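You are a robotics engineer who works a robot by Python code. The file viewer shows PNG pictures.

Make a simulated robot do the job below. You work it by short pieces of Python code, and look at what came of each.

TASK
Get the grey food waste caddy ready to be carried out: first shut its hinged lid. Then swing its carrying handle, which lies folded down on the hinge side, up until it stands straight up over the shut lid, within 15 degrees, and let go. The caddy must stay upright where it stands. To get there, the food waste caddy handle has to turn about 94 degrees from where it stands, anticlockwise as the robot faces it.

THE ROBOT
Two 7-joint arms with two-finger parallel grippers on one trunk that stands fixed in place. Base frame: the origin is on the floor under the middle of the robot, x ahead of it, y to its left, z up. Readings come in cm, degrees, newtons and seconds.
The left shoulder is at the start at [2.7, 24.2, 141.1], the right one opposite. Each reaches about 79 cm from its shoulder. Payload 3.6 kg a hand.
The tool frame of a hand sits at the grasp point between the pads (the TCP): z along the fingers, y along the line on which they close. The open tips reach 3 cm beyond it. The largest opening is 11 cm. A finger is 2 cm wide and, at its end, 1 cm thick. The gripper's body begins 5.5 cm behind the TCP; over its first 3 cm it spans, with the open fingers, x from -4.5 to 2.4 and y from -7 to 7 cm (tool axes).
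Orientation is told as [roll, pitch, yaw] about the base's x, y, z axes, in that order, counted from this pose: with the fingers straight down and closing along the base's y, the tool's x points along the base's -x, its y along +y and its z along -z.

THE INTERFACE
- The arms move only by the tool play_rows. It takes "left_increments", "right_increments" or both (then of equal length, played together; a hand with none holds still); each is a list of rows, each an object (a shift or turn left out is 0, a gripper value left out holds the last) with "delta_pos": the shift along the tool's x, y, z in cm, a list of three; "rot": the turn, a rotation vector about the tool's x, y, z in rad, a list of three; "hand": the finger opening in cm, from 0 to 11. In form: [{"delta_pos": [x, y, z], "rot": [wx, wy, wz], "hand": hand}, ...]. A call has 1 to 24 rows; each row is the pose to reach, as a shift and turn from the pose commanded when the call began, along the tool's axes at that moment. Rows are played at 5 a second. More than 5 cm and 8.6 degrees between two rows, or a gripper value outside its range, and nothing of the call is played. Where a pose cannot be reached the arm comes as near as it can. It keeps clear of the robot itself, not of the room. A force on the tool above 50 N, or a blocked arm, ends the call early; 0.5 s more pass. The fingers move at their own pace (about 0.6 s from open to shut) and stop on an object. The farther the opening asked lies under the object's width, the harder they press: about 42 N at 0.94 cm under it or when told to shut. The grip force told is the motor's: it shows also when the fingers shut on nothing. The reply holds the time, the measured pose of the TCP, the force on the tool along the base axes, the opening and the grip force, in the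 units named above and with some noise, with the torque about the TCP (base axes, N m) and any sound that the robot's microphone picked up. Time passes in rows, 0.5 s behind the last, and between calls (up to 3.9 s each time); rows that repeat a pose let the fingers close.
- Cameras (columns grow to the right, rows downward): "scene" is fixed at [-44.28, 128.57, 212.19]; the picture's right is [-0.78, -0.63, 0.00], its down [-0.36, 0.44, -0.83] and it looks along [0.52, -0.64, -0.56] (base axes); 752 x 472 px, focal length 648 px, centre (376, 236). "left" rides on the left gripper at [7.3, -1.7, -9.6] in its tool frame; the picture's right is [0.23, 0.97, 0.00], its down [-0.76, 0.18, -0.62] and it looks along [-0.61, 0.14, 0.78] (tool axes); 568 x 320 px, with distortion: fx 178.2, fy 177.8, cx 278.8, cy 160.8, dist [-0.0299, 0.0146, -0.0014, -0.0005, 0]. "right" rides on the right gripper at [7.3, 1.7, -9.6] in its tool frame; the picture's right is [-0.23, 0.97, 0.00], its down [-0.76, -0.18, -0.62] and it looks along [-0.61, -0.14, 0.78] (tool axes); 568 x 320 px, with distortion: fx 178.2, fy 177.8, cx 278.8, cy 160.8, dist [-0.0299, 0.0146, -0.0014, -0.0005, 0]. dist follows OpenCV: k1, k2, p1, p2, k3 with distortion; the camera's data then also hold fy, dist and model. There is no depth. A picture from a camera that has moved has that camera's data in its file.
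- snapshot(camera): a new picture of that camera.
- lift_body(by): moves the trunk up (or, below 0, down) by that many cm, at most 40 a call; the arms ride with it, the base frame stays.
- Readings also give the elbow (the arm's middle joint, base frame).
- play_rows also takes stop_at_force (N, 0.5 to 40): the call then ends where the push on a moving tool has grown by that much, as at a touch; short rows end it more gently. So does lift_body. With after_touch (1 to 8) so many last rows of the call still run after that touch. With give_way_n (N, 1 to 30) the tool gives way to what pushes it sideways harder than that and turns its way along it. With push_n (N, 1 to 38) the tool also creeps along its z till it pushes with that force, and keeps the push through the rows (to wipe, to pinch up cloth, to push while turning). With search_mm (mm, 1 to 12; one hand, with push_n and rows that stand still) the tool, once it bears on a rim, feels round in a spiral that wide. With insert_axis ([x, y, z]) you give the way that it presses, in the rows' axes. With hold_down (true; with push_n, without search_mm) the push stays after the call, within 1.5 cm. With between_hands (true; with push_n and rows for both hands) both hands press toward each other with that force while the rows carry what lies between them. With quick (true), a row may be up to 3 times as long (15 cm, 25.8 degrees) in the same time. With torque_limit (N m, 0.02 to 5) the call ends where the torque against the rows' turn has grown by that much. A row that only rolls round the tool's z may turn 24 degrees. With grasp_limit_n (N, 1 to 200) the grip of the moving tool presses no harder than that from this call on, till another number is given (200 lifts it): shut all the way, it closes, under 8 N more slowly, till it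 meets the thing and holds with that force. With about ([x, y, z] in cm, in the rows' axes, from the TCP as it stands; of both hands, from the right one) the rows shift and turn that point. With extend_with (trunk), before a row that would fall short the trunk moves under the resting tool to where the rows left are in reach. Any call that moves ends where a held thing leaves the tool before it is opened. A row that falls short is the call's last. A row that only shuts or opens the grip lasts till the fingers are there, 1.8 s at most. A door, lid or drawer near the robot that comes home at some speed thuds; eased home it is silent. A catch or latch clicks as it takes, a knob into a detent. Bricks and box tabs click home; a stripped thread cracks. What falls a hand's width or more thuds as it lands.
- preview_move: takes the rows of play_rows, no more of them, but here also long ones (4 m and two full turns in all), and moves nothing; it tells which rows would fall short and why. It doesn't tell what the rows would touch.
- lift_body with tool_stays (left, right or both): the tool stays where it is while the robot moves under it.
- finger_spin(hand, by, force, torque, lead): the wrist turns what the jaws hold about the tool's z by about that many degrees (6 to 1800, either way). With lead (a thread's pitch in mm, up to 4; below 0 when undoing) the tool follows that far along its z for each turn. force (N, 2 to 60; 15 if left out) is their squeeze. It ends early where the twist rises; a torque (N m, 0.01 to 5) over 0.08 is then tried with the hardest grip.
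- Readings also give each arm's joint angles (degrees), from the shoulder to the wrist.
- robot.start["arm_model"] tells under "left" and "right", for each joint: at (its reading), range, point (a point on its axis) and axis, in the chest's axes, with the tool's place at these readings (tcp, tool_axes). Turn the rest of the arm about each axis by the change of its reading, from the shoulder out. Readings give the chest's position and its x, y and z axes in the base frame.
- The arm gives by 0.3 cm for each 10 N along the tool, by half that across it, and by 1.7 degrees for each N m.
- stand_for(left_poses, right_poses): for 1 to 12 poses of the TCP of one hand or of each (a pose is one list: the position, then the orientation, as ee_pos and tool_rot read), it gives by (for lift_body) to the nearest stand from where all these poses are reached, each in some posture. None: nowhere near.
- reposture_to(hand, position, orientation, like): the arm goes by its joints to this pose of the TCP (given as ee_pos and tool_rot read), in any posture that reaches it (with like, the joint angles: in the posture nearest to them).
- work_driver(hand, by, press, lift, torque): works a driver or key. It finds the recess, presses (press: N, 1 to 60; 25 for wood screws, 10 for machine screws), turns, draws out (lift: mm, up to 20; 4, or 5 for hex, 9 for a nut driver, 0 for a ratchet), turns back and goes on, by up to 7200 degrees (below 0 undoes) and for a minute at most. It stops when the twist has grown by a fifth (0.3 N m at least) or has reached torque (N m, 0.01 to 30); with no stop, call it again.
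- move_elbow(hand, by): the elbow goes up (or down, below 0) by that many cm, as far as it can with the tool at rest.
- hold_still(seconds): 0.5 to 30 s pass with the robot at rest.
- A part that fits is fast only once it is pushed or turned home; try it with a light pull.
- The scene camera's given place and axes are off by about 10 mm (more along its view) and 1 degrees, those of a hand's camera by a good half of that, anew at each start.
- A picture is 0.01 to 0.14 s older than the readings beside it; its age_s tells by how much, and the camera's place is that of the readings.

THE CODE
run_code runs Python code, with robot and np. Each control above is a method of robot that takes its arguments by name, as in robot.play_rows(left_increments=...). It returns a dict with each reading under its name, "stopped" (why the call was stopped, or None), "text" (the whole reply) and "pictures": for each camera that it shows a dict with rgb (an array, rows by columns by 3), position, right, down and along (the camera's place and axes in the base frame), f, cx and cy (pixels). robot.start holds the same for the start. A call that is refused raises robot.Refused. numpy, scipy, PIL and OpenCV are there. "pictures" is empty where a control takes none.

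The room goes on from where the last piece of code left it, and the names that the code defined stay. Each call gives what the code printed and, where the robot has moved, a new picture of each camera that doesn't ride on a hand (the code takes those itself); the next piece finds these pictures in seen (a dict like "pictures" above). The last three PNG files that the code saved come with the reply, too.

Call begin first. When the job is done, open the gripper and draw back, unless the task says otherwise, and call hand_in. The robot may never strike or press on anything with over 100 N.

Request:
begin()

```text
The code runs in /workdir/runs/start0.
t: 0.0
left_ee_pos: [31.0, 47.84, 150.46]
left_tool_rot: [0.1, -0.1, 0.0]
left_force: [0.2, -0.7, 0.3]
left_torque: [0.0, 0.02, 0.02]
left_gripper_width: 11.03
left_finger_force: 0.0
left_joint angles: [120.8, -9.8, 70.3, 90.3, -0.1, 145.8, 29.7]
left_elbow: [29.25, 21.5, 157.3]
right_ee_pos: [34.76, 3.46, 149.57]
right_tool_rot: [0.0, 0.1, 0.0]
right_force: [-0.7, -0.3, -0.3]
right_torque: [-0.03, -0.03, -0.02]
right_gripper_width: 10.96
right_finger_force: 0.0
right_joint angles: [130.5, 4.1, -88.0, 78.1, -96.9, 126.9, -146.3]
right_elbow: [26.9, -23.47, 161.02]
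trunk travel left (down, up): [-52.5, 23.8]
chest position: [0.8, 0.06, 141.25]
chest axes: [[0.9998, 0.0004, -0.021], [-0.0004, 1.0, -0.0001], [0.021, 0.0001, 0.9998]]
at 0 s; pictures: scene
```

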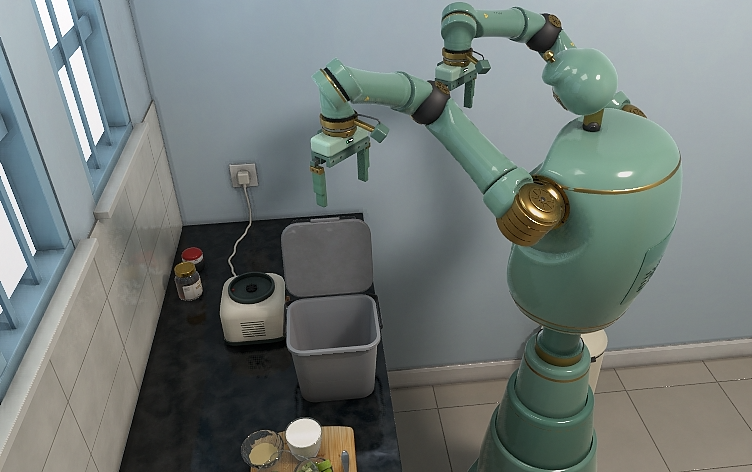

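```python
from PIL import Image
import cv2, json
print(robot.start.keys())
print(robot.start["arm_model"])
def save(p,name,scale=1,crop=None):
    im=Image.fromarray(np.asarray(p['rgb']).astype(np.uint8))
    if crop: im=im.crop(crop)
    if scale!=1: im=im.resize((int(im.width*scale),int(im.height*scale)),Image.LANCZOS)
    im.save(name)
S0=robot.start['pictures']['scene']
print({k:v for k,v in S0.items() if k!='rgb'})
save(S0,'s.png',4,(220,190,440,430))
L=robot.snapshot(camera='left'); R=robot.snapshot(camera='right')
print(L['text'])
L0=L['pictures']['left'];R0=R['pictures']['right']
print({k:v for k,v in L0.items() if k!='rgb'})
save(L0,'l.png',2);save(R0,'r.png',2)
```

```text
dict_keys(['stopped', 'text', 't', 'left_ee_pos', 'left_tool_rot', 'left_force', 'left_torque', 'left_gripper_width', 'left_finger_force', 'left_joint angles', 'left_elbow', 'right_ee_pos', 'right_tool_rot', 'right_force', 'right_torque', 'right_gripper_width', 'right_finger_force', 'right_joint angles', 'right_elbow', 'trunk travel left (down, up)', 'chest position', 'chest axes', 'pictures', 'arm_model'])
{'left': {'at': [120.84, -9.83, 70.27, 90.3, -0.14, 145.75, 29.71], 'range': [[-66.0, 170.0], [-23.0, 147.0], [-147.0, 147.0], [2.0, 144.0], [-164.0, 164.0], [-164.0, 164.0], [-172.0, 172.0]], 'point': [[1.94, 17.35, 0.03], [1.94, 24.15, 0.03], [9.86, 22.55, 4.76], [28.23, 21.53, 16.88], [30.33, 29.6, 21.77], [29.56, 47.78, 29.01], [29.67, 47.78, 23.51]], 'axis': [[0.0, -1.0, -0.0001], [-0.5129, -0.0001, 0.8584], [-0.8458, 0.1709, -0.5054], [-0.5323, -0.3327, 0.7784], [0.0396, -0.9283, -0.3697], [-0.4394, -0.7528, 0.4902], [-0.0214, -0.0009, 0.9998]], 'slides': [False, False, False, False, False, False, False], 'tcp': [29.96, 47.79, 10.01], 'tool_axes': [[-0.9998, -0.0005, -0.0214], [-0.0005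, 1.0, 0.0009], [0.0214, 0.0009, -0.9998]]}, 'right': {'at': [130.47, 4.11, -88.01, 78.11, -96.94, 126.93, -146.34], 'range': [[-66.0, 170.0], [-23.0, 147.0], [-147.0, 147.0], [2.0, 144.0], [-164.0, 164.0], [-164.0, 164.0], [-172.0, 172.0]], 'point': [[1.94, -17.39, 0.02], [1.94, -24.19, 0.02], [9.04, -24.86, 6.08], [25.7, -23.52, 20.44], [29.58, -15.47, 24.14], [33.25, 3.34, 28.15], [33.36, 3.35, 22.65]], 'axis': [[0.0, -1.0, -0.0001], [0.6493, 0.0001, -0.7605], [0.7585, -0.0718, 0.6477], [-0.6509, -0.0348, 0.7584], [0.1875, 0.9606, 0.205], [-0.4705, 0.721, -0.5087], [0.0193, 0.001, -0.9998]], 'slides': [False, False, False, False, False, False, False], 'tcp': [33.62, 3.36, 9.15], 'tool_axes': [[-0.9998, -0.0003, -0.0193], [-0.0003, 1.0, 0.0009], [0.0193, 0.001, -0.9998]]}}
{'position': array([-44.28, 128.57, 212.19]), 'right': array([-0.7766, -0.63  ,  0.    ]), 'down': array([-0.3552,  0.4378, -0.8259]), 'along': array([ 0.5204, -0.6414, -0.5638]), 'f': 648.4, 'cx': 376.0, 'cy': 236.0, 'age_s': 0.033}
taken
{'position': array([ 23.82,  46.18, 160.13]), 'right': array([-2.281e-01,  9.737e-01,  6.000e-04]), 'down': array([0.7616, 0.178 , 0.623 ]), 'along': array([ 0.6065,  0.1426, -0.7821]), 'f': 178.2, 'cx': 278.8, 'cy': 160.8, 'fy': 177.8, 'dist': array([-0.0299,  0.0146, -0.0014, -0.0005,  0.    ]), 'model': 'radial', 'age_s': 0.043}
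at 0 s; pictures: s.png, l.png, r.png
```

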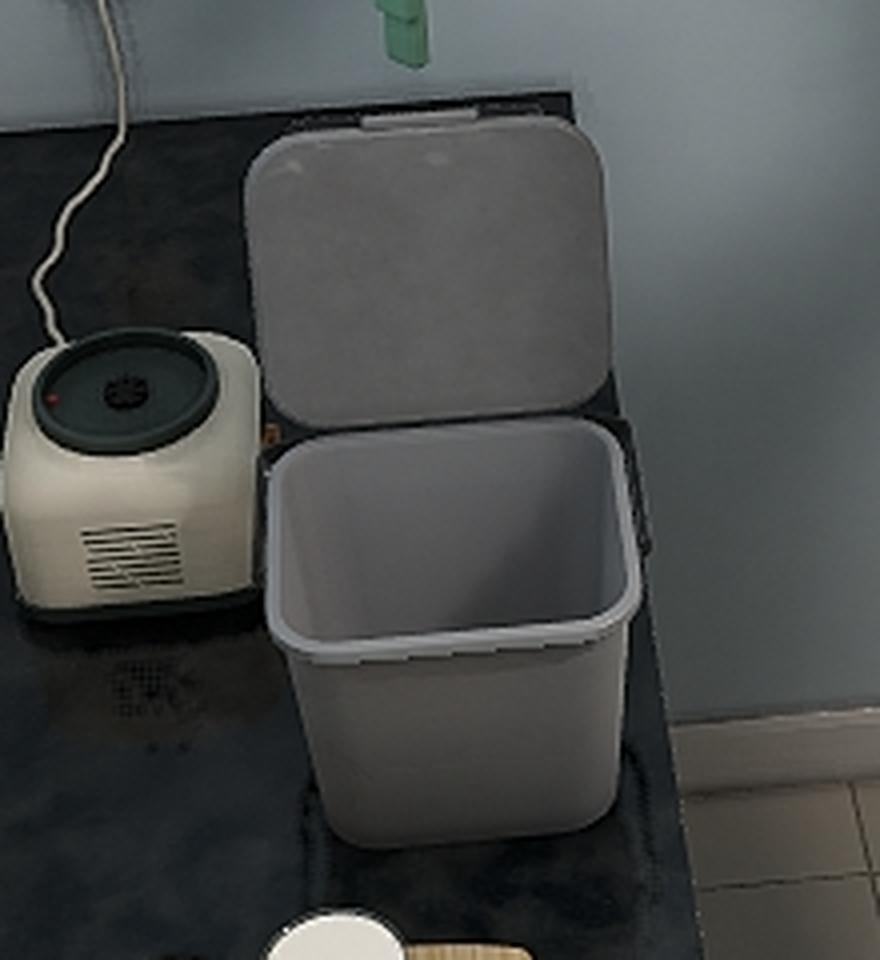

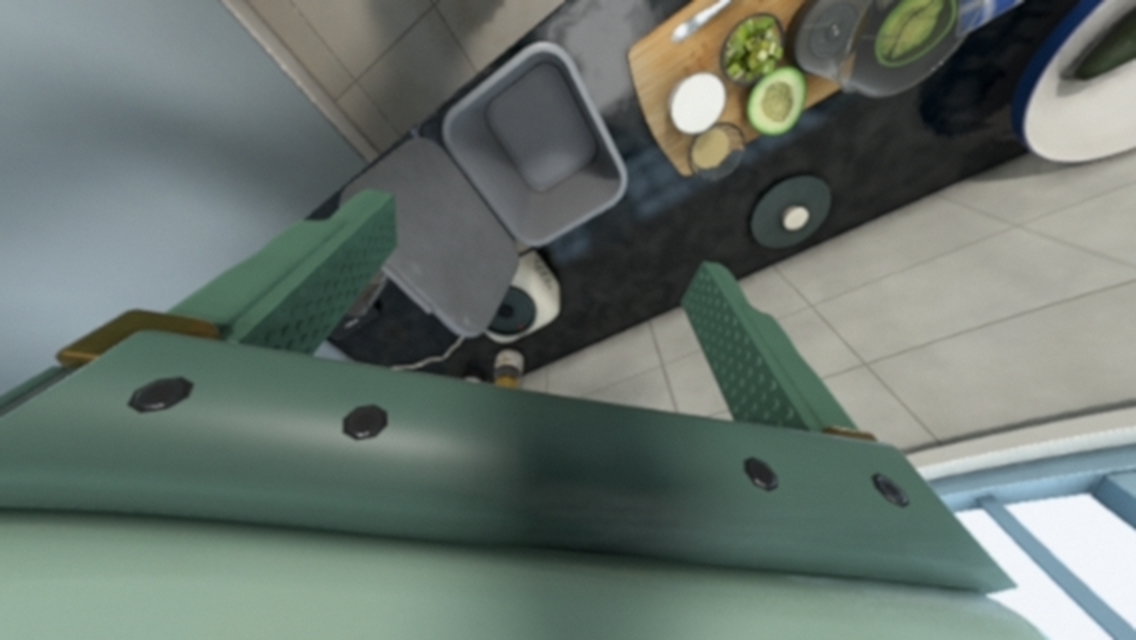

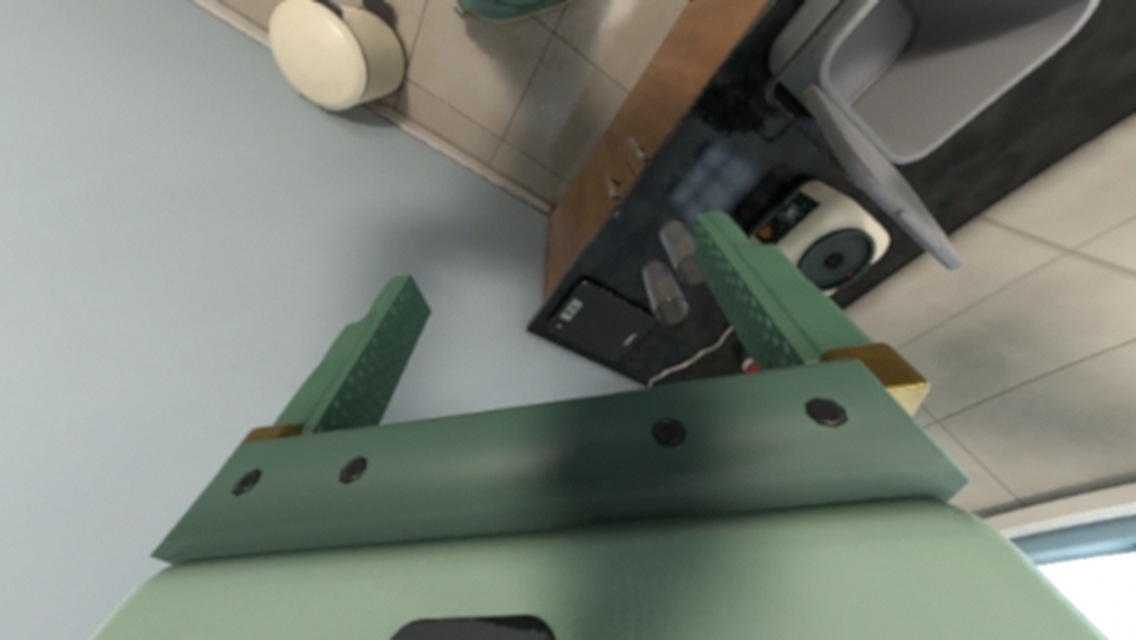

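```python
from scipy.spatial.transform import Rotation as Rot
from scipy.optimize import least_squares
def Kd(p):
    K=np.array([[p['f'],0,p['cx']],[0,p.get('fy',p['f']),p['cy']],[0,0,1.]])
    d=np.array(p.get('dist',np.zeros(5)),float)
    return K,d
def Rc(p):
    M=np.array([p['right'],p['down'],p['along']],float)
    u,s,vt=np.linalg.svd(M); return u@vt
def ray(p,uv):
    K,d=Kd(p)
    n=cv2.undistortPointsIter(np.array([[uv]],float),K,d,None,None,(3,100,1e-9))[0,0]
    v=Rc(p).T@np.array([n[0],n[1],1.]); return np.array(p['position'],float),v/np.linalg.norm(v)
def proj(p,X):
    X=np.atleast_2d(np.array(X,float)); K,d=Kd(p)
    Xc=(X-np.array(p['position']))@Rc(p).T
    uv,_=cv2.projectPoints(Xc,np.zeros(3),np.zeros(3),K,d); return uv[:,0]
def tri(obs):
    A=np.zeros((3,3));b=np.zeros(3)
    rs=[ray(p,uv) for p,uv in obs]
    for o,v in rs:
        M=np.eye(3)-np.outer(v,v);A+=M;b+=M@o
    X=np.linalg.solve(A,b)
    return X.round(2),[round(float(np.linalg.norm(np.cross(X-o,v))),2) for o,v in rs]
def onz(p,uv,z):
    o,v=ray(p,uv); return (o+v*(z-o[2])/v[2]).round(2)
sc=lambda u,v:(220+u/4,190+v/4)
h=lambda u,v:(u/2,v/2)
print('rim corner front-robot side',tri([(S0,sc(632,615)),(L0,h(548,42))]))
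print('rim corner front-wall side',tri([(S0,sc(285,645)),(L0,h(626,192)),(R0,h(1100,5))]))
print('rim corner hinge wall',tri([(S0,sc(282,455)),(L0,h(535,245)),(R0,h(900,163))]))
print('rim corner hinge robot',tri([(S0,sc(612,428)),(L0,h(443,122)),(R0,h(822,68))]))
print('lid tab',tri([(S0,sc(420,118)),(L0,h(408,293))]))
print('lid corner wall',tri([(S0,sc(260,155)),(L0,h(474,336)),(R0,h(958,266))]))
print('blender',tri([(S0,sc(125,392)),(L0,h(507,313)),(R0,h(834,260))]))
print('white bowl',tri([(S0,(303,433)),(L0,h(697,102))]))
save(L0,'l.png',5,(150,0,350,190));save(R0,'r.png',5,(340,0,568,170))
```

```text
rim corner front-robot side (array([ 23.73,  44.85, 108.91]), [0.52, 0.52])
rim corner front-wall side (array([ 37.62,  59.16, 109.55]), [1.03, 0.49, 0.55])
rim corner hinge wall (array([ 49.53,  47.6 , 108.74]), [0.86, 0.96, 0.75])
rim corner hinge robot (array([ 35.16,  33.62, 109.77]), [1.15, 0.47, 1.25])
lid tab (array([ 47.63,  35.33, 128.38]), [0.54, 0.54])
lid corner wall (array([ 54.56,  42.23, 126.29]), [0.61, 0.44, 0.43])
blender (array([ 66.77,  45.57, 104.27]), [0.98, 0.73, 0.51])
white bowl (array([25.68, 67.81, 98.74]), [0.38, 0.38])
at 0 s; pictures: l.png, r.png
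```

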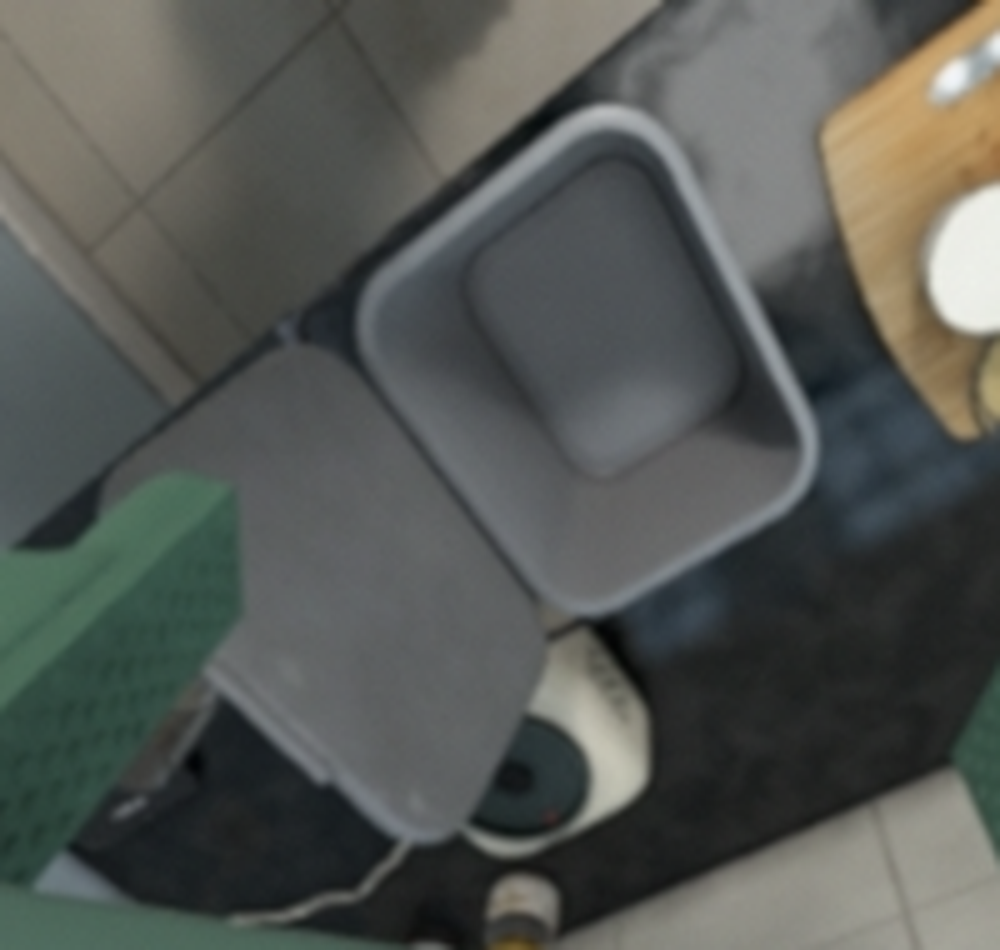

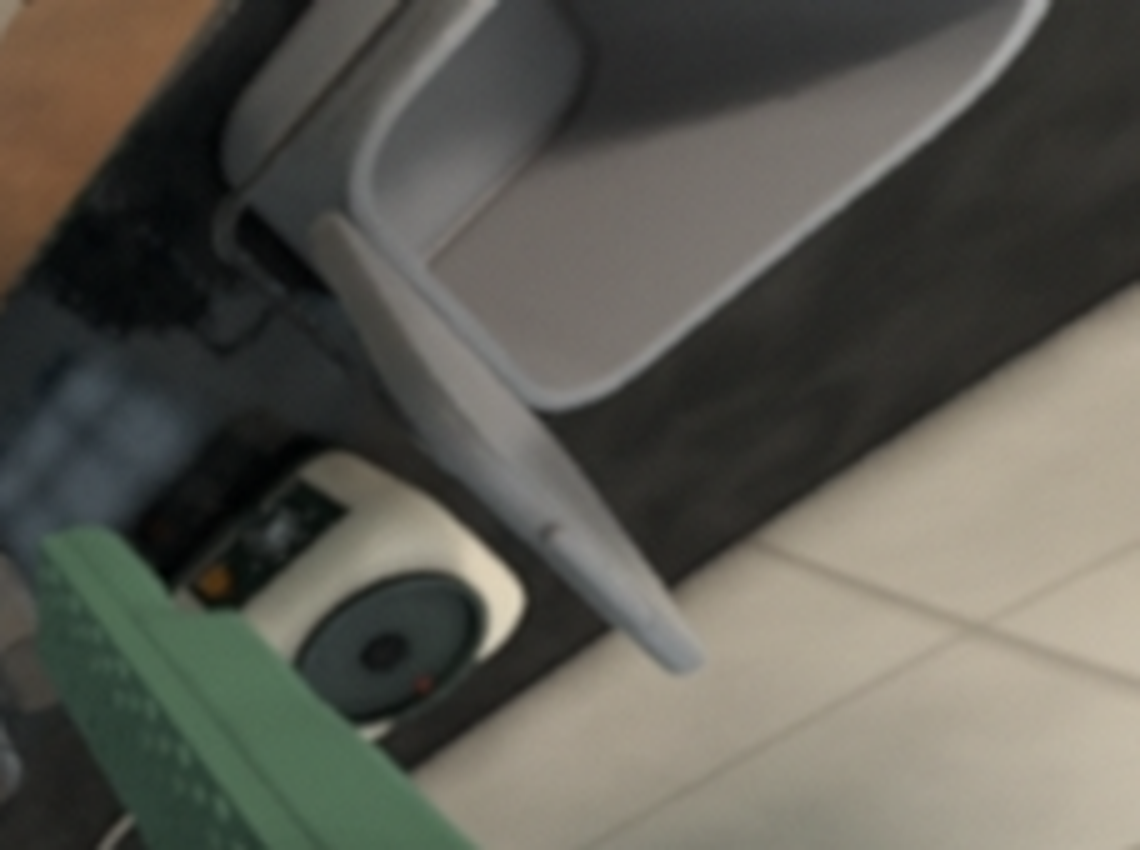

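```python
RZ=np.diag([-1.,1,-1])
def rpy2R(r): return Rot.from_euler('xyz',r,degrees=True).as_matrix()@RZ
def R2rpy(M): return Rot.from_matrix(M@RZ).as_euler('xyz',degrees=True)
def unit(v): v=np.array(v,float); return v/np.linalg.norm(v)
def frame(z,x):
    z=unit(z);x=np.array(x,float);x=unit(x-z*(x@z));return np.c_[x,np.cross(z,x),z]
last=dict(robot.start)
def upd(r):
    for k,v in r.items():
        if k not in('pictures',): last[k]=v
    return r
def pose(hd): return np.array(last[hd+'_ee_pos'],float),rpy2R(last[hd+'_tool_rot'])
def rows_for(hd,poses,hand=None,start=None):
    p0,M0=start if start else pose(hd); rows=[]
    for p,M in poses:
        r={'delta_pos':(M0.T@(np.array(p)-p0)).tolist(),'rot':Rot.from_matrix(M0.T@M).as_rotvec().tolist()}
        if hand is not None: r['hand']=hand
        rows.append(r)
    return rows
def interp(p0,M0,p1,M1,step=3,astep=6):
    rv=Rot.from_matrix(M0.T@M1).as_rotvec()
    n=max(1,int(np.ceil(max(np.linalg.norm(p1-p0)/step,np.degrees(np.linalg.norm(rv))/astep))))
    return [(p0+(p1-p0)*i/n,M0@Rot.from_rotvec(rv*i/n).as_matrix()) for i in range(1,n+1)]
def show(hd,r=None):
    print(hd,'pos',last[hd+'_ee_pos'],'rot',last[hd+'_tool_rot'],'F',last[hd+'_force'],'T',last[hd+'_torque'],'w',last[hd+'_gripper_width'],'gf',last[hd+'_finger_force'],'\n   q',last[hd+'_joint angles'],'elbow',last[hd+'_elbow'],'t',last['t'])
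    if r is not None:
        if r.get('stopped'): print('   STOPPED',r['stopped'])
        ex=[l for l in r['text'].split('\n') if not l.startswith(('left_','right_','t:','chest','trunk travel'))]
        if ex: print('   ',ex)
def play(hd,poses,hand=None,**kw):
    r=None
    for i in range(0,len(poses),24):
        r=upd(robot.play_rows(**{hd+'_increments':rows_for(hd,poses[i:i+24],hand)},**kw))
        if r.get('stopped'): break
    show(hd,r); return r
def goto(hd,p,M=None,hand=None,step=3,astep=6,**kw):
    p0,M0=pose(hd)
    if M is None: M=M0
    return play(hd,interp(p0,M0,np.array(p,float),M,step,astep),hand,**kw)
def prev(hd,poses):
    r=robot.preview_move(**{hd+'_increments':rows_for(hd,poses)}); print(r['text']); return r
def snap(c): return robot.snapshot(camera=c)['pictures'][c]
Mr=frame([-0.05,0.4,-0.9],[0.2,-1,0])
print(R2rpy(Mr))
prev('right',[(np.array([44,14,134.]),Mr)])
```

```text
[ -2.05007497 -24.04570106 102.14556406]
right hand would fall short: row 1 (row 1: joint 7 at its end (1 is at the shoulder); short by 12.4 cm and 62.0 degrees; another posture of the arm reaches the last pose; with extend_with the robot looks for a place from which the rows are in reach)
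at 0 s; pictures: scene
```

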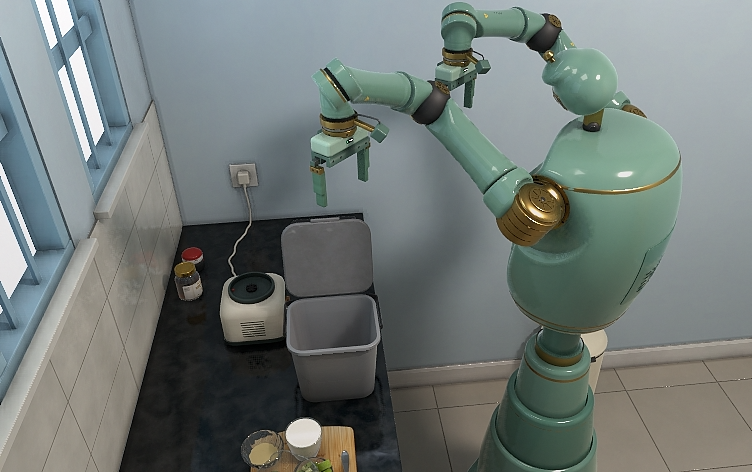

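```python
AM=robot.start['arm_model']
def chest(): return np.array(last['chest position'],float),np.array(last['chest axes'],float).T
def fk(hd,q,ch=None,full=False):
    m=AM[hd]; cp,cR=ch if ch else chest()
    Rr=np.eye(3);t=np.zeros(3);pts=[]
    for i in range(7):
        P=np.array(m['point'][i]); pts.append(cp+cR@(Rr@P+t))
        Ri=Rot.from_rotvec(unit(m['axis'][i])*np.radians(q[i]-m['at'][i])).as_matrix()
        t=t+Rr@(P-Ri@P); Rr=Rr@Ri
    p=cp+cR@(Rr@np.array(m['tcp'])+t); M=cR@Rr@np.array(m['tool_axes']).T
    return (p,M,np.array(pts)) if full else (p,M)
for hd in('left','right'):
    p,M,pts=fk(hd,last[hd+'_joint angles'],full=True);print(p,R2rpy(M),pts.round(1))
def ik(hd,p,M,q0,ch=None,w=0.002):
    rg=np.array(AM[hd]['range']); q0=np.clip(np.array(q0,float),rg[:,0]+2.1,rg[:,1]-2.1)
    def f(q):
        pp,MM=fk(hd,q,ch); return np.r_[pp-p,30*Rot.from_matrix(M.T@MM).as_rotvec(),w*(q-q0)]
    s=least_squares(f,q0,bounds=(rg[:,0]+2,rg[:,1]-2),max_nfev=60)
    return s.x,np.linalg.norm(s.fun[:6])
def iks(hd,p,M,n=14,ch=None):
    rg=np.array(AM[hd]['range']); rs=np.random.RandomState(0);out=[]
    for q0 in [last[hd+'_joint angles']]+[rg[:,0]+rs.rand(7)*(rg[:,1]-rg[:,0]) for _ in range(n)]:
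        q,e=ik(hd,np.array(p,float),M,q0,ch)
        if e<0.3: out.append(q); print(q.round(0),'elbow',fk(hd,q,ch,True)[2][3].round(0),'margin',np.min(np.minimum(q-rg[:,0],rg[:,1]-q)).round(0))
    return out
o=iks('right',[44,14,134.],Mr)
```

```text
[ 30.97254725  47.86857688 150.58511103] [-0.01434955 -0.05253098  0.06274939] [[  2.7  17.4 141.2]
 [  2.7  24.2 141.2]
 [ 10.8  22.6 145.8]
 [ 29.4  21.6 157.5]
 [ 31.6  29.7 162.3]
 [ 31.   47.9 169.6]
 [ 31.   47.9 164.1]]
[ 34.59073915   3.44952425 149.71250978] [0.07890317 0.08384628 0.02904394] [[  2.7 -17.3 141.2]
 [  2.7 -24.1 141.2]
 [ 10.  -24.8 147.1]
 [ 26.9 -23.4 161.2]
 [ 30.9 -15.4 164.8]
 [ 34.6   3.4 168.7]
 [ 34.6   3.4 163.2]]
[ 121.   -6. -115.   68.  -55.   69.  117.] elbow [ 30. -18. 155.] margin 17.0
[ 134.  -16. -139.   68. -162.  -63.  -48.] elbow [ 26. -14. 160.] margin 2.0
[  73.  -19.  -36.   68.  112. -144.   22.] elbow [ 31. -12. 134.] margin 4.0
[  87.   -7.  -63.   68.  122. -112.    8.] elbow [ 33. -18. 140.] margin 16.0
at 0 s; pictures: none, as the robot has not moved
```

```python
r=upd(robot.reposture_to(hand='right',position=[40,5,146],orientation=R2rpy(Mr).tolist(),like=[121,-6,-115,68,-55,69,117]));show('right',r)
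R1=snap('right');save(R1,'r1.png',2)
prev('right',interp(*pose('right'),np.array([44,14,134.]),Mr))
```

```text
right pos [39.96, 5.05, 146.01] rot [-1.9, -24.1, 101.9] F [0.0, -0.1, -0.1] T [0.01, 0.03, -0.02] w 10.96 gf 0.1 
   q [135.3, 10.8, -110.3, 82.0, -54.6, 81.2, 114.8] elbow [25.77, -27.33, 162.09] t 4.7
every row is in reach
at 5 s; pictures: scene, r1.png
```

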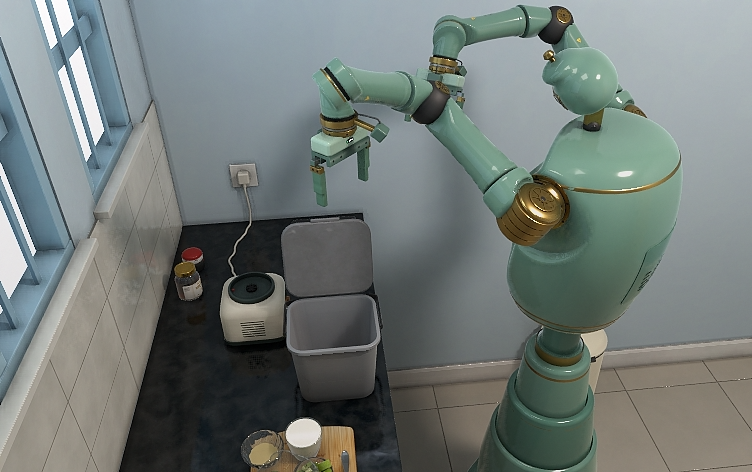

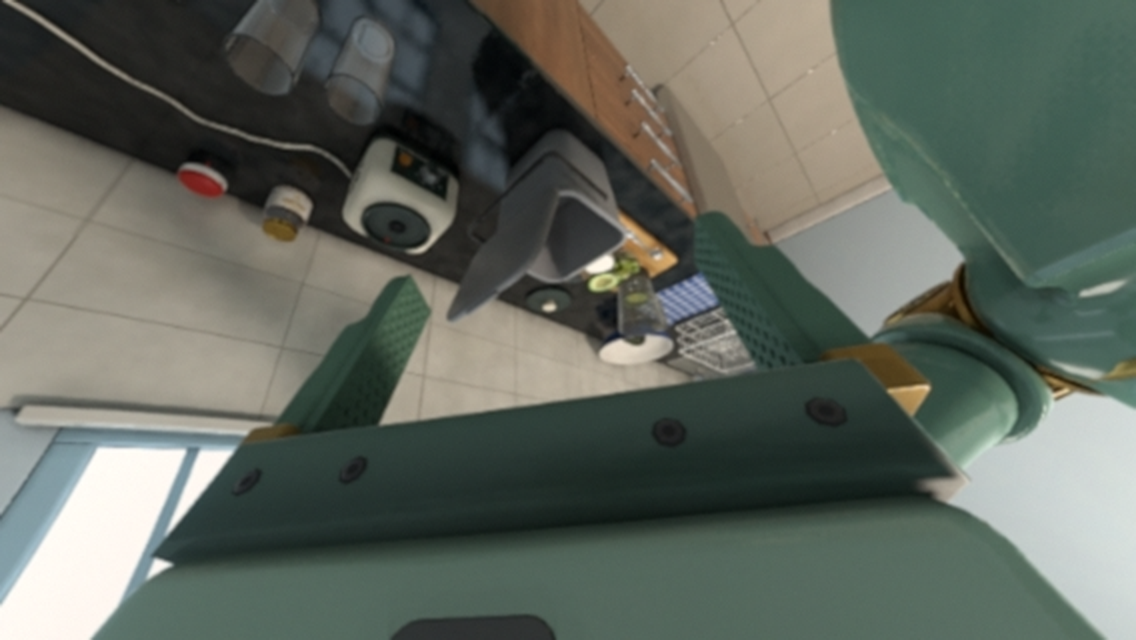

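```python
print('glass1 top',tri([(R0,h(690,265)),(R1,h(355,100))]))
print('glass2 top',tri([(R0,h(672,308)),(R1,h(258,68))]))
print('blender',tri([(S0,sc(125,392)),(L0,h(507,313)),(R0,h(834,260)),(R1,h(397,226))]))
Mr=frame([-0.05,0.5,-0.85],[0.2,-1,0])
ps=interp(*pose('right'),np.array([42,17,121.]),Mr)
rr=prev('right',ps)
if 'every row' in rr['text']:
    play('right',ps)
    R2=snap('right');save(R2,'r2.png',2);save(R2,'r2c.png',5,(170,20,370,190))
```

```text
glass1 top (array([ 63.75,  21.29, 103.04]), [0.27, 0.27])
glass2 top (array([ 74.97,  18.42, 100.26]), [0.24, 0.24])
blender (array([ 67.57,  45.34, 103.42]), [1.16, 0.89, 0.67, 0.87])
every row is in reach
right pos [41.96, 17.11, 120.94] rot [-4.3, -30.2, 103.8] F [0.1, -0.6, -0.7] T [0.01, 0.0, 0.03] w 10.96 gf 0.1 
   q [106.3, -7.6, -118.2, 74.6, -59.8, 45.4, 127.7] elbow [32.68, -17.59, 147.88] t 7.2
    ["right joints allow a turn about the tool's z of: [80.0, -300.0]"]
at 7 s; pictures: scene, r2.png, r2c.png
```

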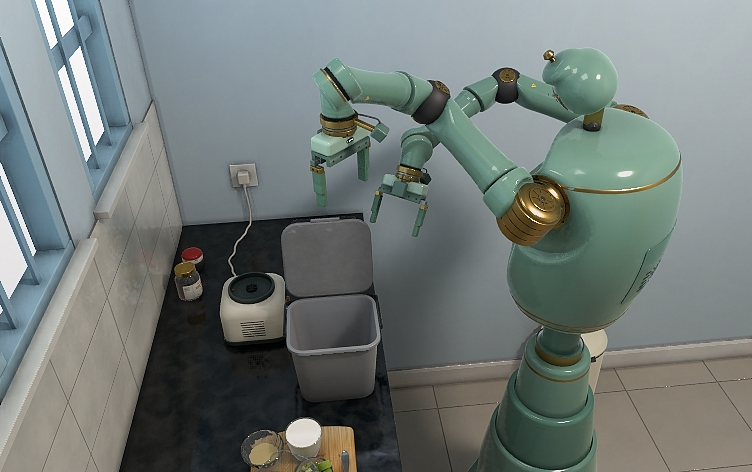

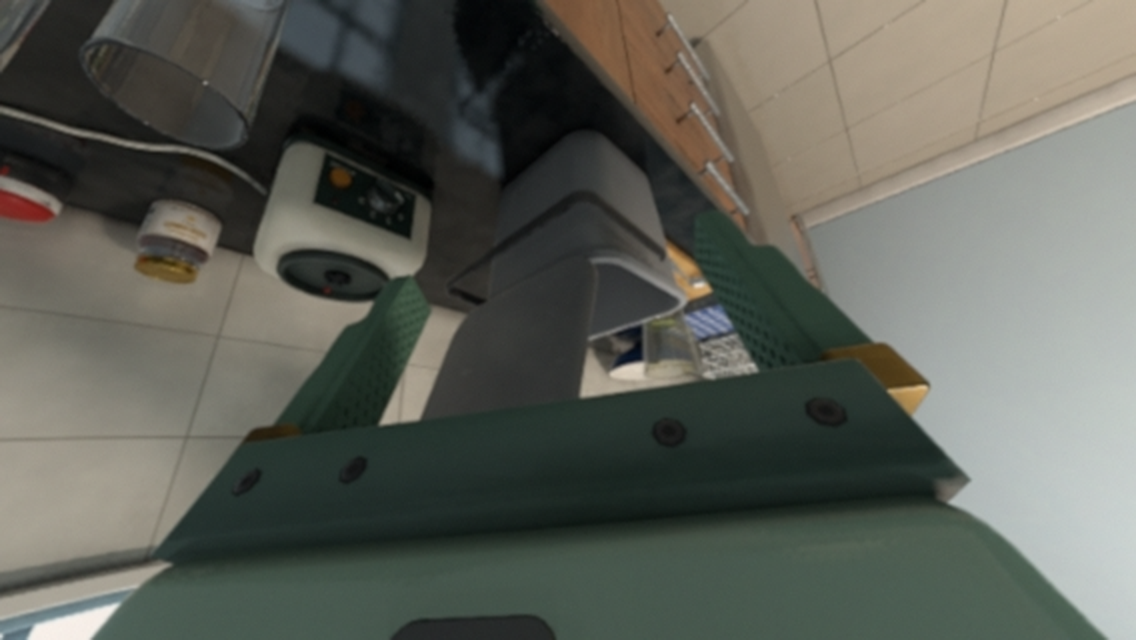

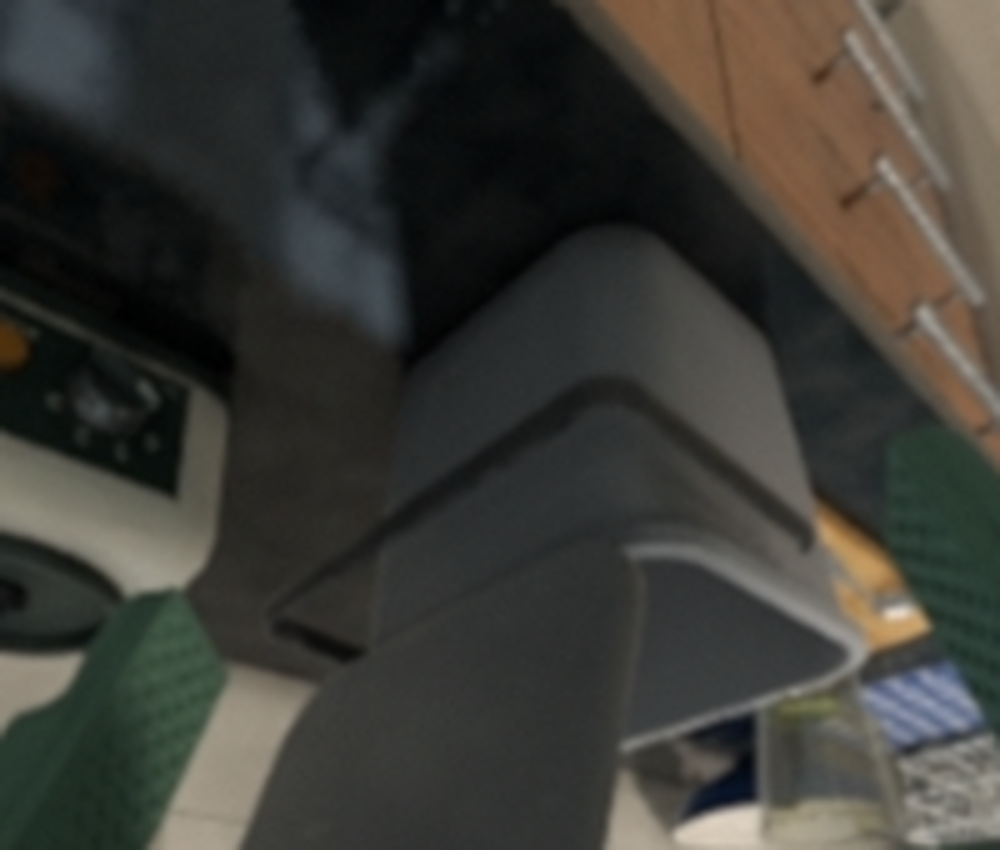

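```python
Mr=frame([-0.25,0.55,-0.8],[0.5,-1,0])
ps=interp(*pose('right'),np.array([49,20,117.]),Mr)
rr=prev('right',ps)
if 'every row' in rr['text']:
    play('right',ps)
    R3=snap('right');save(R3,'r3.png',2);save(R3,'r3c.png',5,(170,20,400,190))
```

```text
right hand would fall short: row 3 (row 3: joint 2 at its end (1 is at the shoulder); short by 1.5 cm and 3.0 degrees; the last pose is in reach with the trunk moved by -10.0 cm; with extend_with the robot looks for a place from which the rows are in reach)
at 7 s; pictures: scene
```

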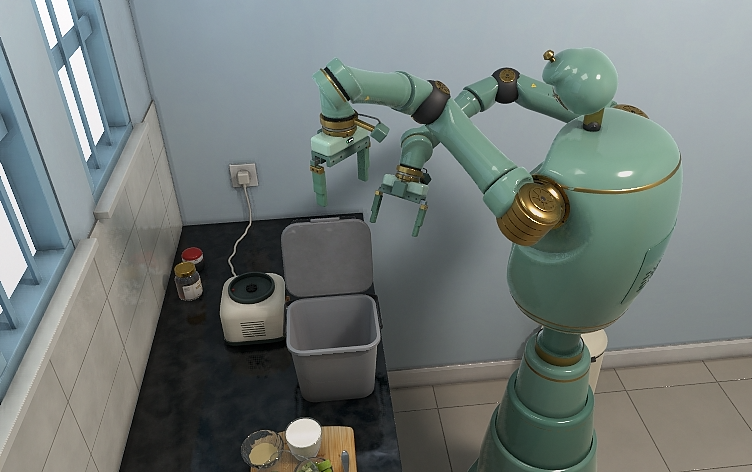

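```python
Mr=frame([-0.12,0.55,-0.8],[0.5,-1,0])
ps=interp(*pose('right'),np.array([48,19.5,116.]),Mr)
rr=prev('right',ps)
if 'every row' in rr['text']:
    play('right',ps)
    R3=snap('right');save(R3,'r3c.png',5,(170,20,400,190))
Mr=frame([0.3,0.5,-0.8],[-0.6,-0.8,0])
ps=interp(*pose('right'),np.array([41,17,118.]),pose('right')[1])
ps+=interp(*ps[-1],np.array([29,22,117.]),Mr)
rr=prev('right',ps)
```

```text
every row is in reach
right pos [48.01, 19.28, 115.89] rot [-11.5, -33.5, 122.6] F [-0.4, -0.3, 0.2] T [0.0, 0.0, 0.01] w 10.96 gf 0.2 
   q [87.8, -17.6, -112.8, 37.5, -59.2, 63.5, 82.7] elbow [31.54, -11.98, 138.11] t 8.4
    ["right joints allow a turn about the tool's z of: [90.0, -250.0]"]
every row is in reach
at 8 s; pictures: scene, r3c.png
```

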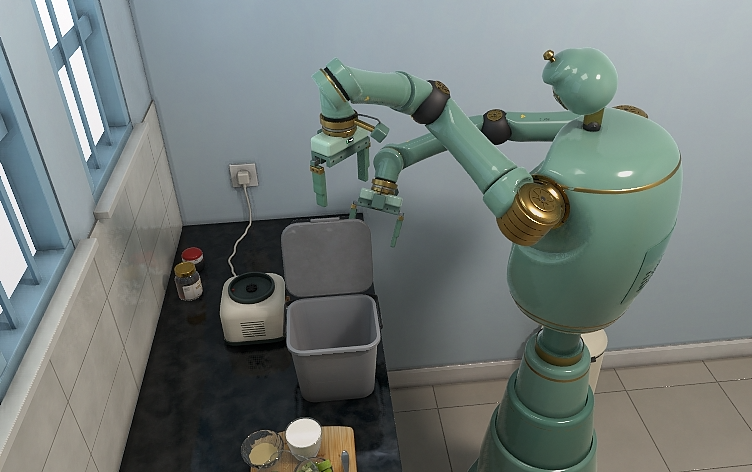

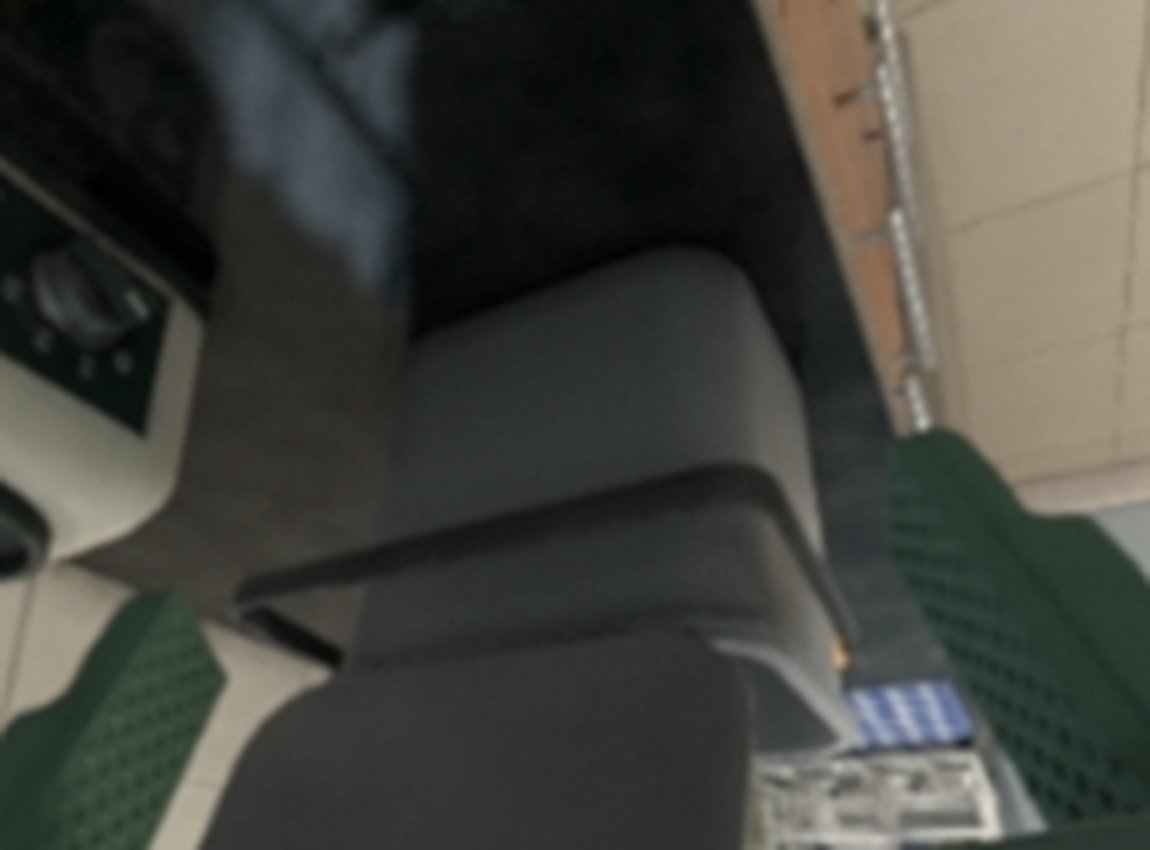

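```python
play('right',ps)
R4=snap('right');save(R4,'r4.png',2);save(R4,'r4c.png',5,(170,20,400,190))
```

```text
right pos [32.84, 20.59, 117.32] rot [0.4, -37.1, 72.2] F [0.4, 0.1, 0.6] T [0.0, -0.01, -0.01] w 10.96 gf 0.0 
   q [55.5, -6.1, -74.3, 97.8, -163.7, 90.2, 172.5] elbow [28.08, -17.76, 124.08] t 11.9
    ['right hand out of reach, approached as far as the arm can: row 11 (row 11: joint 5, 7 at its end (1 is at the shoulder); short by 0.4 cm and 2.0 degrees)', "right joints allow a turn about the tool's z of: [0.0, -360.0]"]
at 12 s; pictures: scene, r4.png, r4c.png
```

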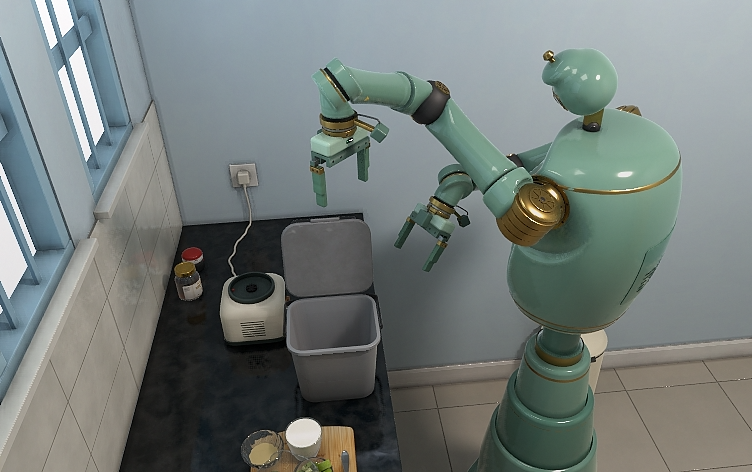

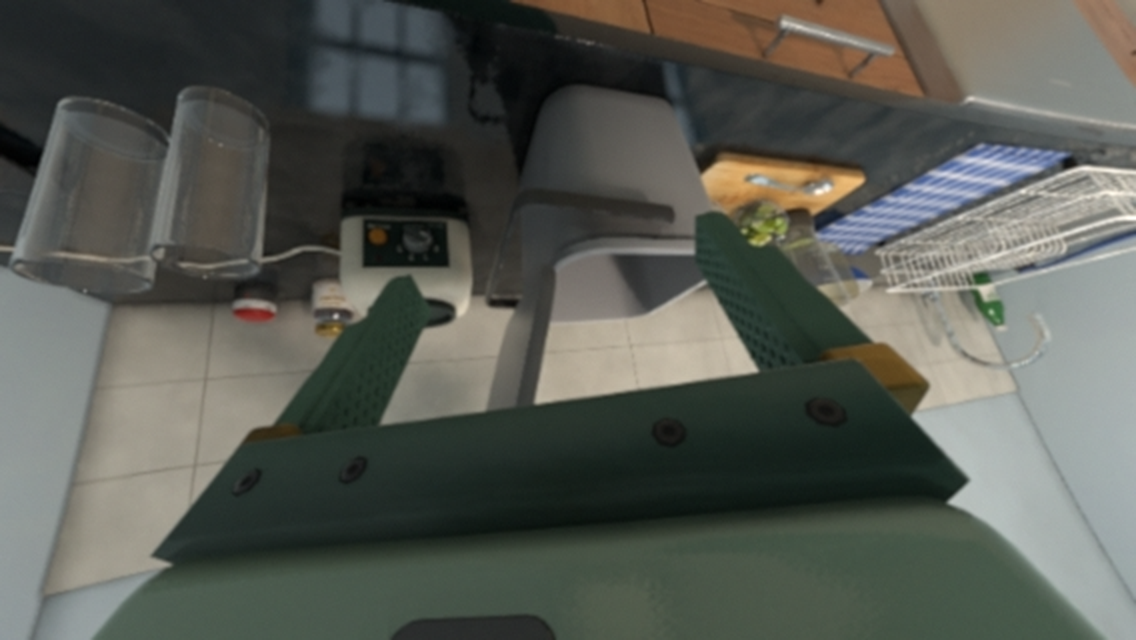

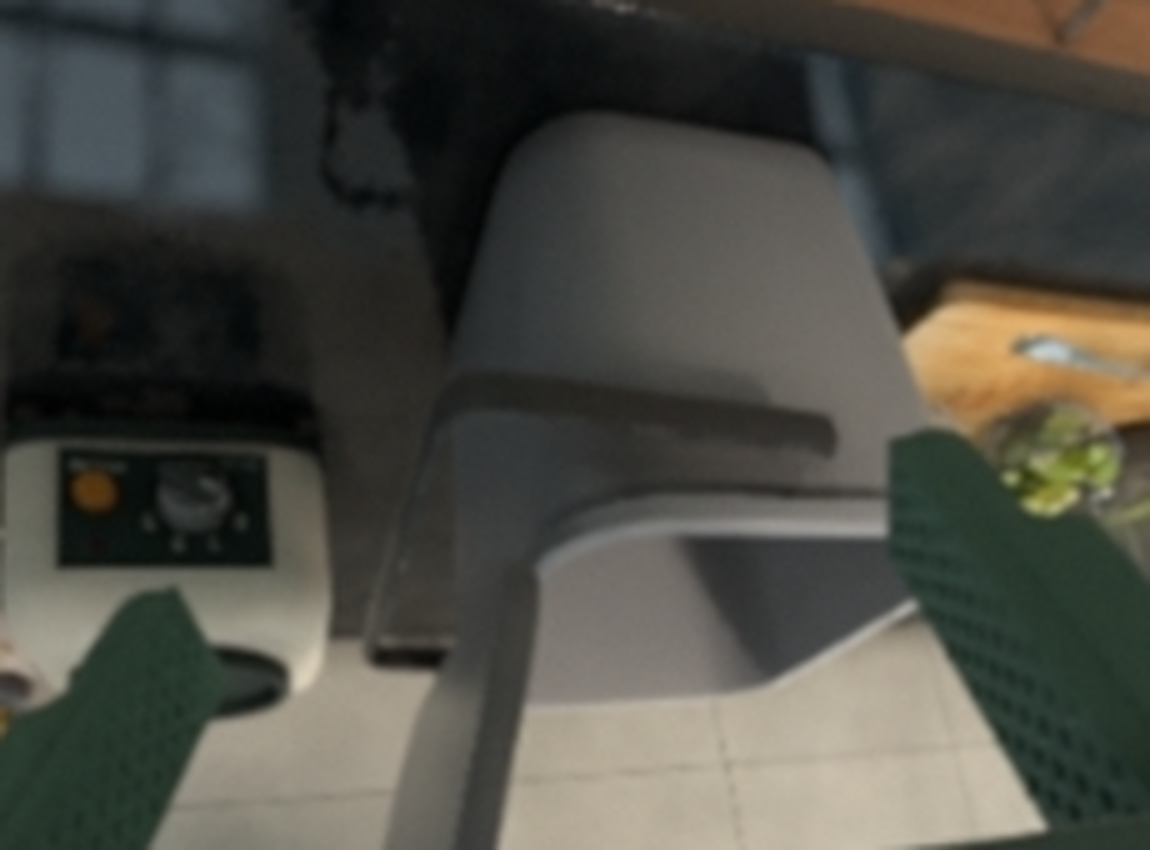

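```python
c5=lambda u,v:(170+u/5-0.4,20+v/5-0.4)
print('pivot end',tri([(R4,c5(833,438)),(R3,c5(852,640)),(R2,c5(810,540))]))
print('pivot end+scene',tri([(R4,c5(833,438)),(R3,c5(852,640)),(R2,c5(810,540)),(S0,sc(648,548))]))
print('near corner',tri([(R4,c5(460,388)),(R3,c5(745,482)),(R2,c5(603,392)),(R0,(340+222/5,222/5))]))
print('far corner',tri([(R4,c5(372,652)),(R3,c5(240,597)),(R2,c5(272,620))]))
print('blender button',tri([(R4,c5(93,491)),(R2,h(341,177)),(R1,h(405,158)),(R0,(340+213/5,581/5))]))
print('bottom corner',tri([(R4,c5(575,115)),(R3,c5(700,250)),(R2,c5(615,225))]))
print('lid corner near',tri([(R0,(340+432/5,445/5)),(S0,sc(590,140)),(R1,h(556,197))]))
```

```text
pivot end (array([ 29.68,  38.88, 105.59]), [0.07, 0.09, 0.03])
pivot end+scene (array([ 29.52,  37.69, 106.02]), [0.13, 0.83, 0.61, 1.53])
near corner (array([ 38.76,  30.94, 104.02]), [0.42, 0.25, 0.28, 0.51])
far corner (array([ 54.92,  46.28, 104.34]), [0.18, 0.11, 0.09])
blender button (array([65.06, 37.53, 94.23]), [0.24, 0.14, 0.44, 0.55])
bottom corner (array([36.4 , 38.95, 86.94]), [0.1, 0.21, 0.28])
lid corner near (array([ 40.92,  25.81, 124.19]), [4.06, 0.69, 4.62])
at 12 s; pictures: none, as the robot has not moved
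```

```python
Ml=frame([0.12,-0.12,-1],[-0.7,0.7,0])
ps=interp(*pose('left'),np.array([34,49,138.]),Ml)
rr=prev('left',ps)
if 'every row' in rr['text']:
    play('left',ps)
    L1=snap('left');save(L1,'l1.png',2);save(L1,'l1c.png',5,(180,20,400,210))
```

```text
every row is in reach
left pos [34.11, 48.99, 137.99] rot [-0.1, -9.6, -45.1] F [0.0, -0.2, -0.7] T [0.01, 0.01, 0.03] w 11.03 gf 0.1 
   q [113.6, -8.4, 84.0, 101.1, 27.3, 127.3, -4.4] elbow [31.43, 22.63, 153.53] t 14.1
    ["left joints allow a turn about the tool's z of: [240.0, -200.0]"]
at 14 s; pictures: scene, l1.png, l1c.png
```

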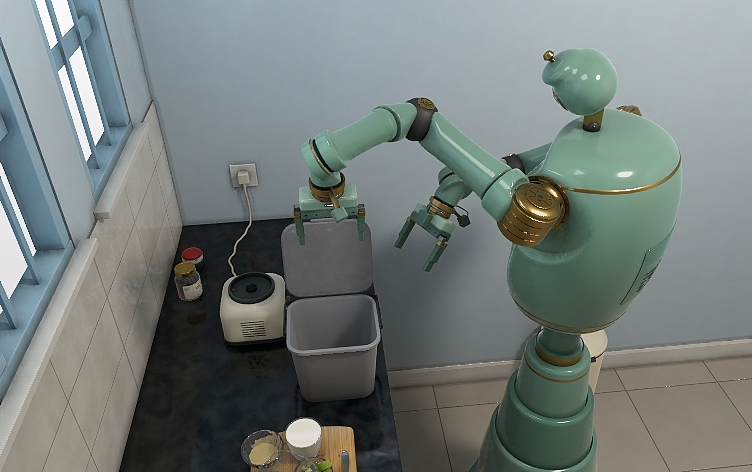

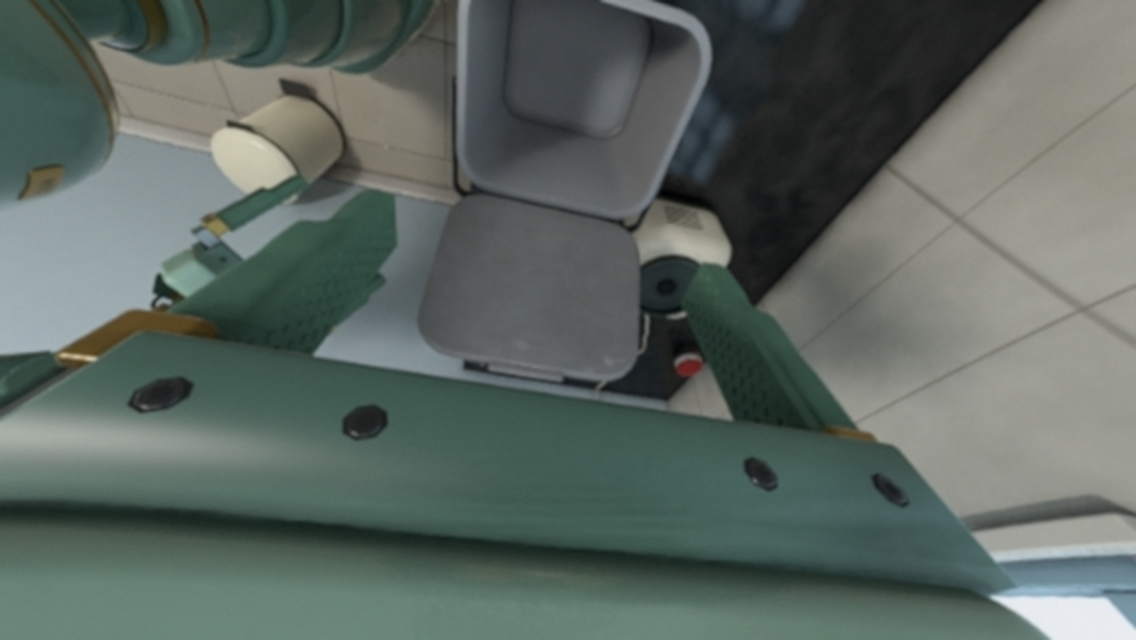

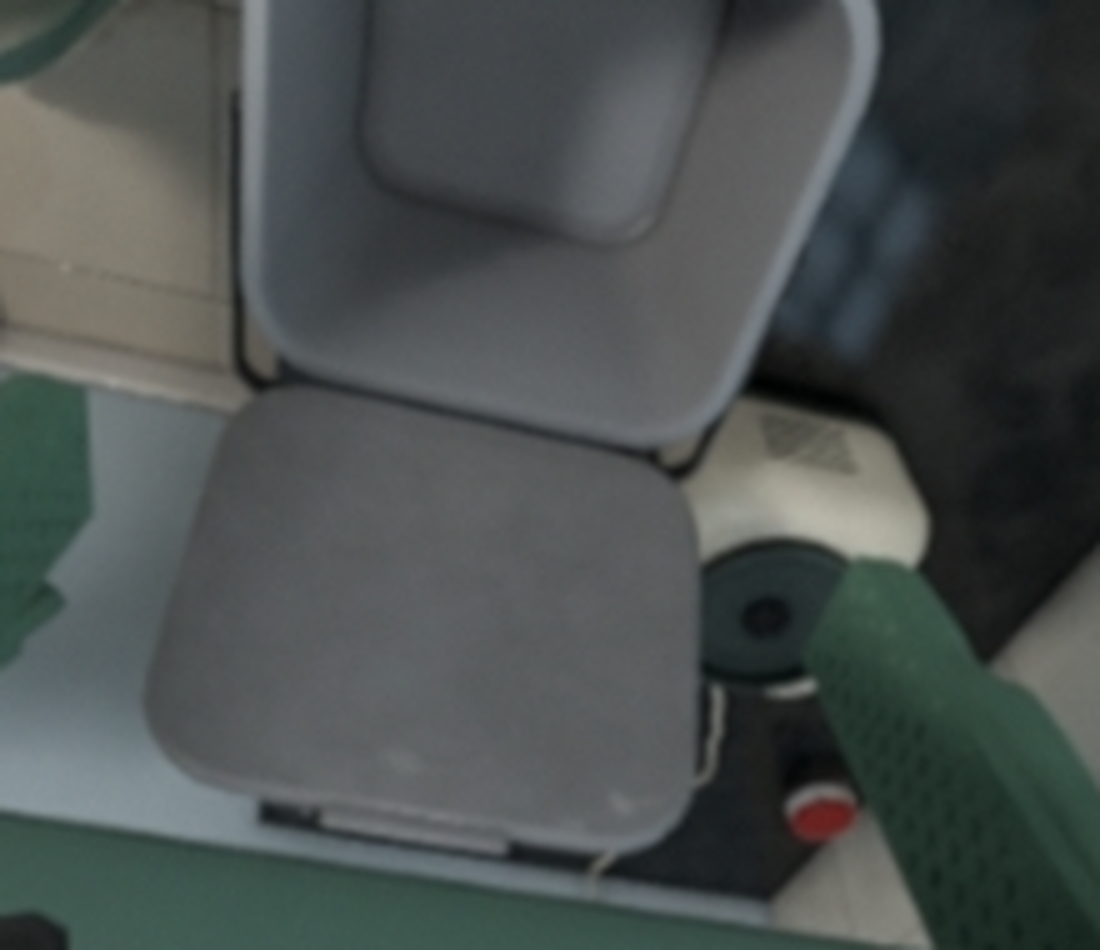

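```python
Ml=frame([0,0,-1],[-0.71,-0.7,0])
ps=interp(*pose('left'),np.array([37,42,139.]),Ml)
rr=prev('left',ps)
if 'every row' in rr['text']:
    play('left',ps)
    L2=snap('left');save(L2,'l2c.png',4,(130,0,420,210))
    Ml=frame([-0.21,0.21,-1],[-0.71,-0.7,0])
    ps=interp(*pose('left'),np.array([47,31.5,137.]),Ml)
    rr=prev('left',ps)
    if 'every row' in rr['text']:
        play('left',ps)
        L3=snap('left');save(L3,'l3c.png',4,(130,0,420,210))
```

```text
every row is in reach
left pos [37.03, 41.86, 138.87] rot [0.0, 0.1, 44.7] F [1.3, 0.1, -0.5] T [0.02, -0.01, 0.02] w 11.03 gf 0.1 
   q [97.7, -19.6, 64.8, 102.6, 12.1, 153.9, 72.4] elbow [32.61, 15.98, 145.21] t 17.7
    ["left joints allow a turn about the tool's z of: [340.0, -110.0]"]
left hand would fall short: row 2, 3, 4, 5 (row 2: joint 2, 6 at its end (1 is at the shoulder); short by 0.7 cm and 1.0 degrees; another posture of the arm reaches the last pose; with extend_with the robot looks for a place from which the rows are in reach)
at 18 s; pictures: scene, l2c.png
```

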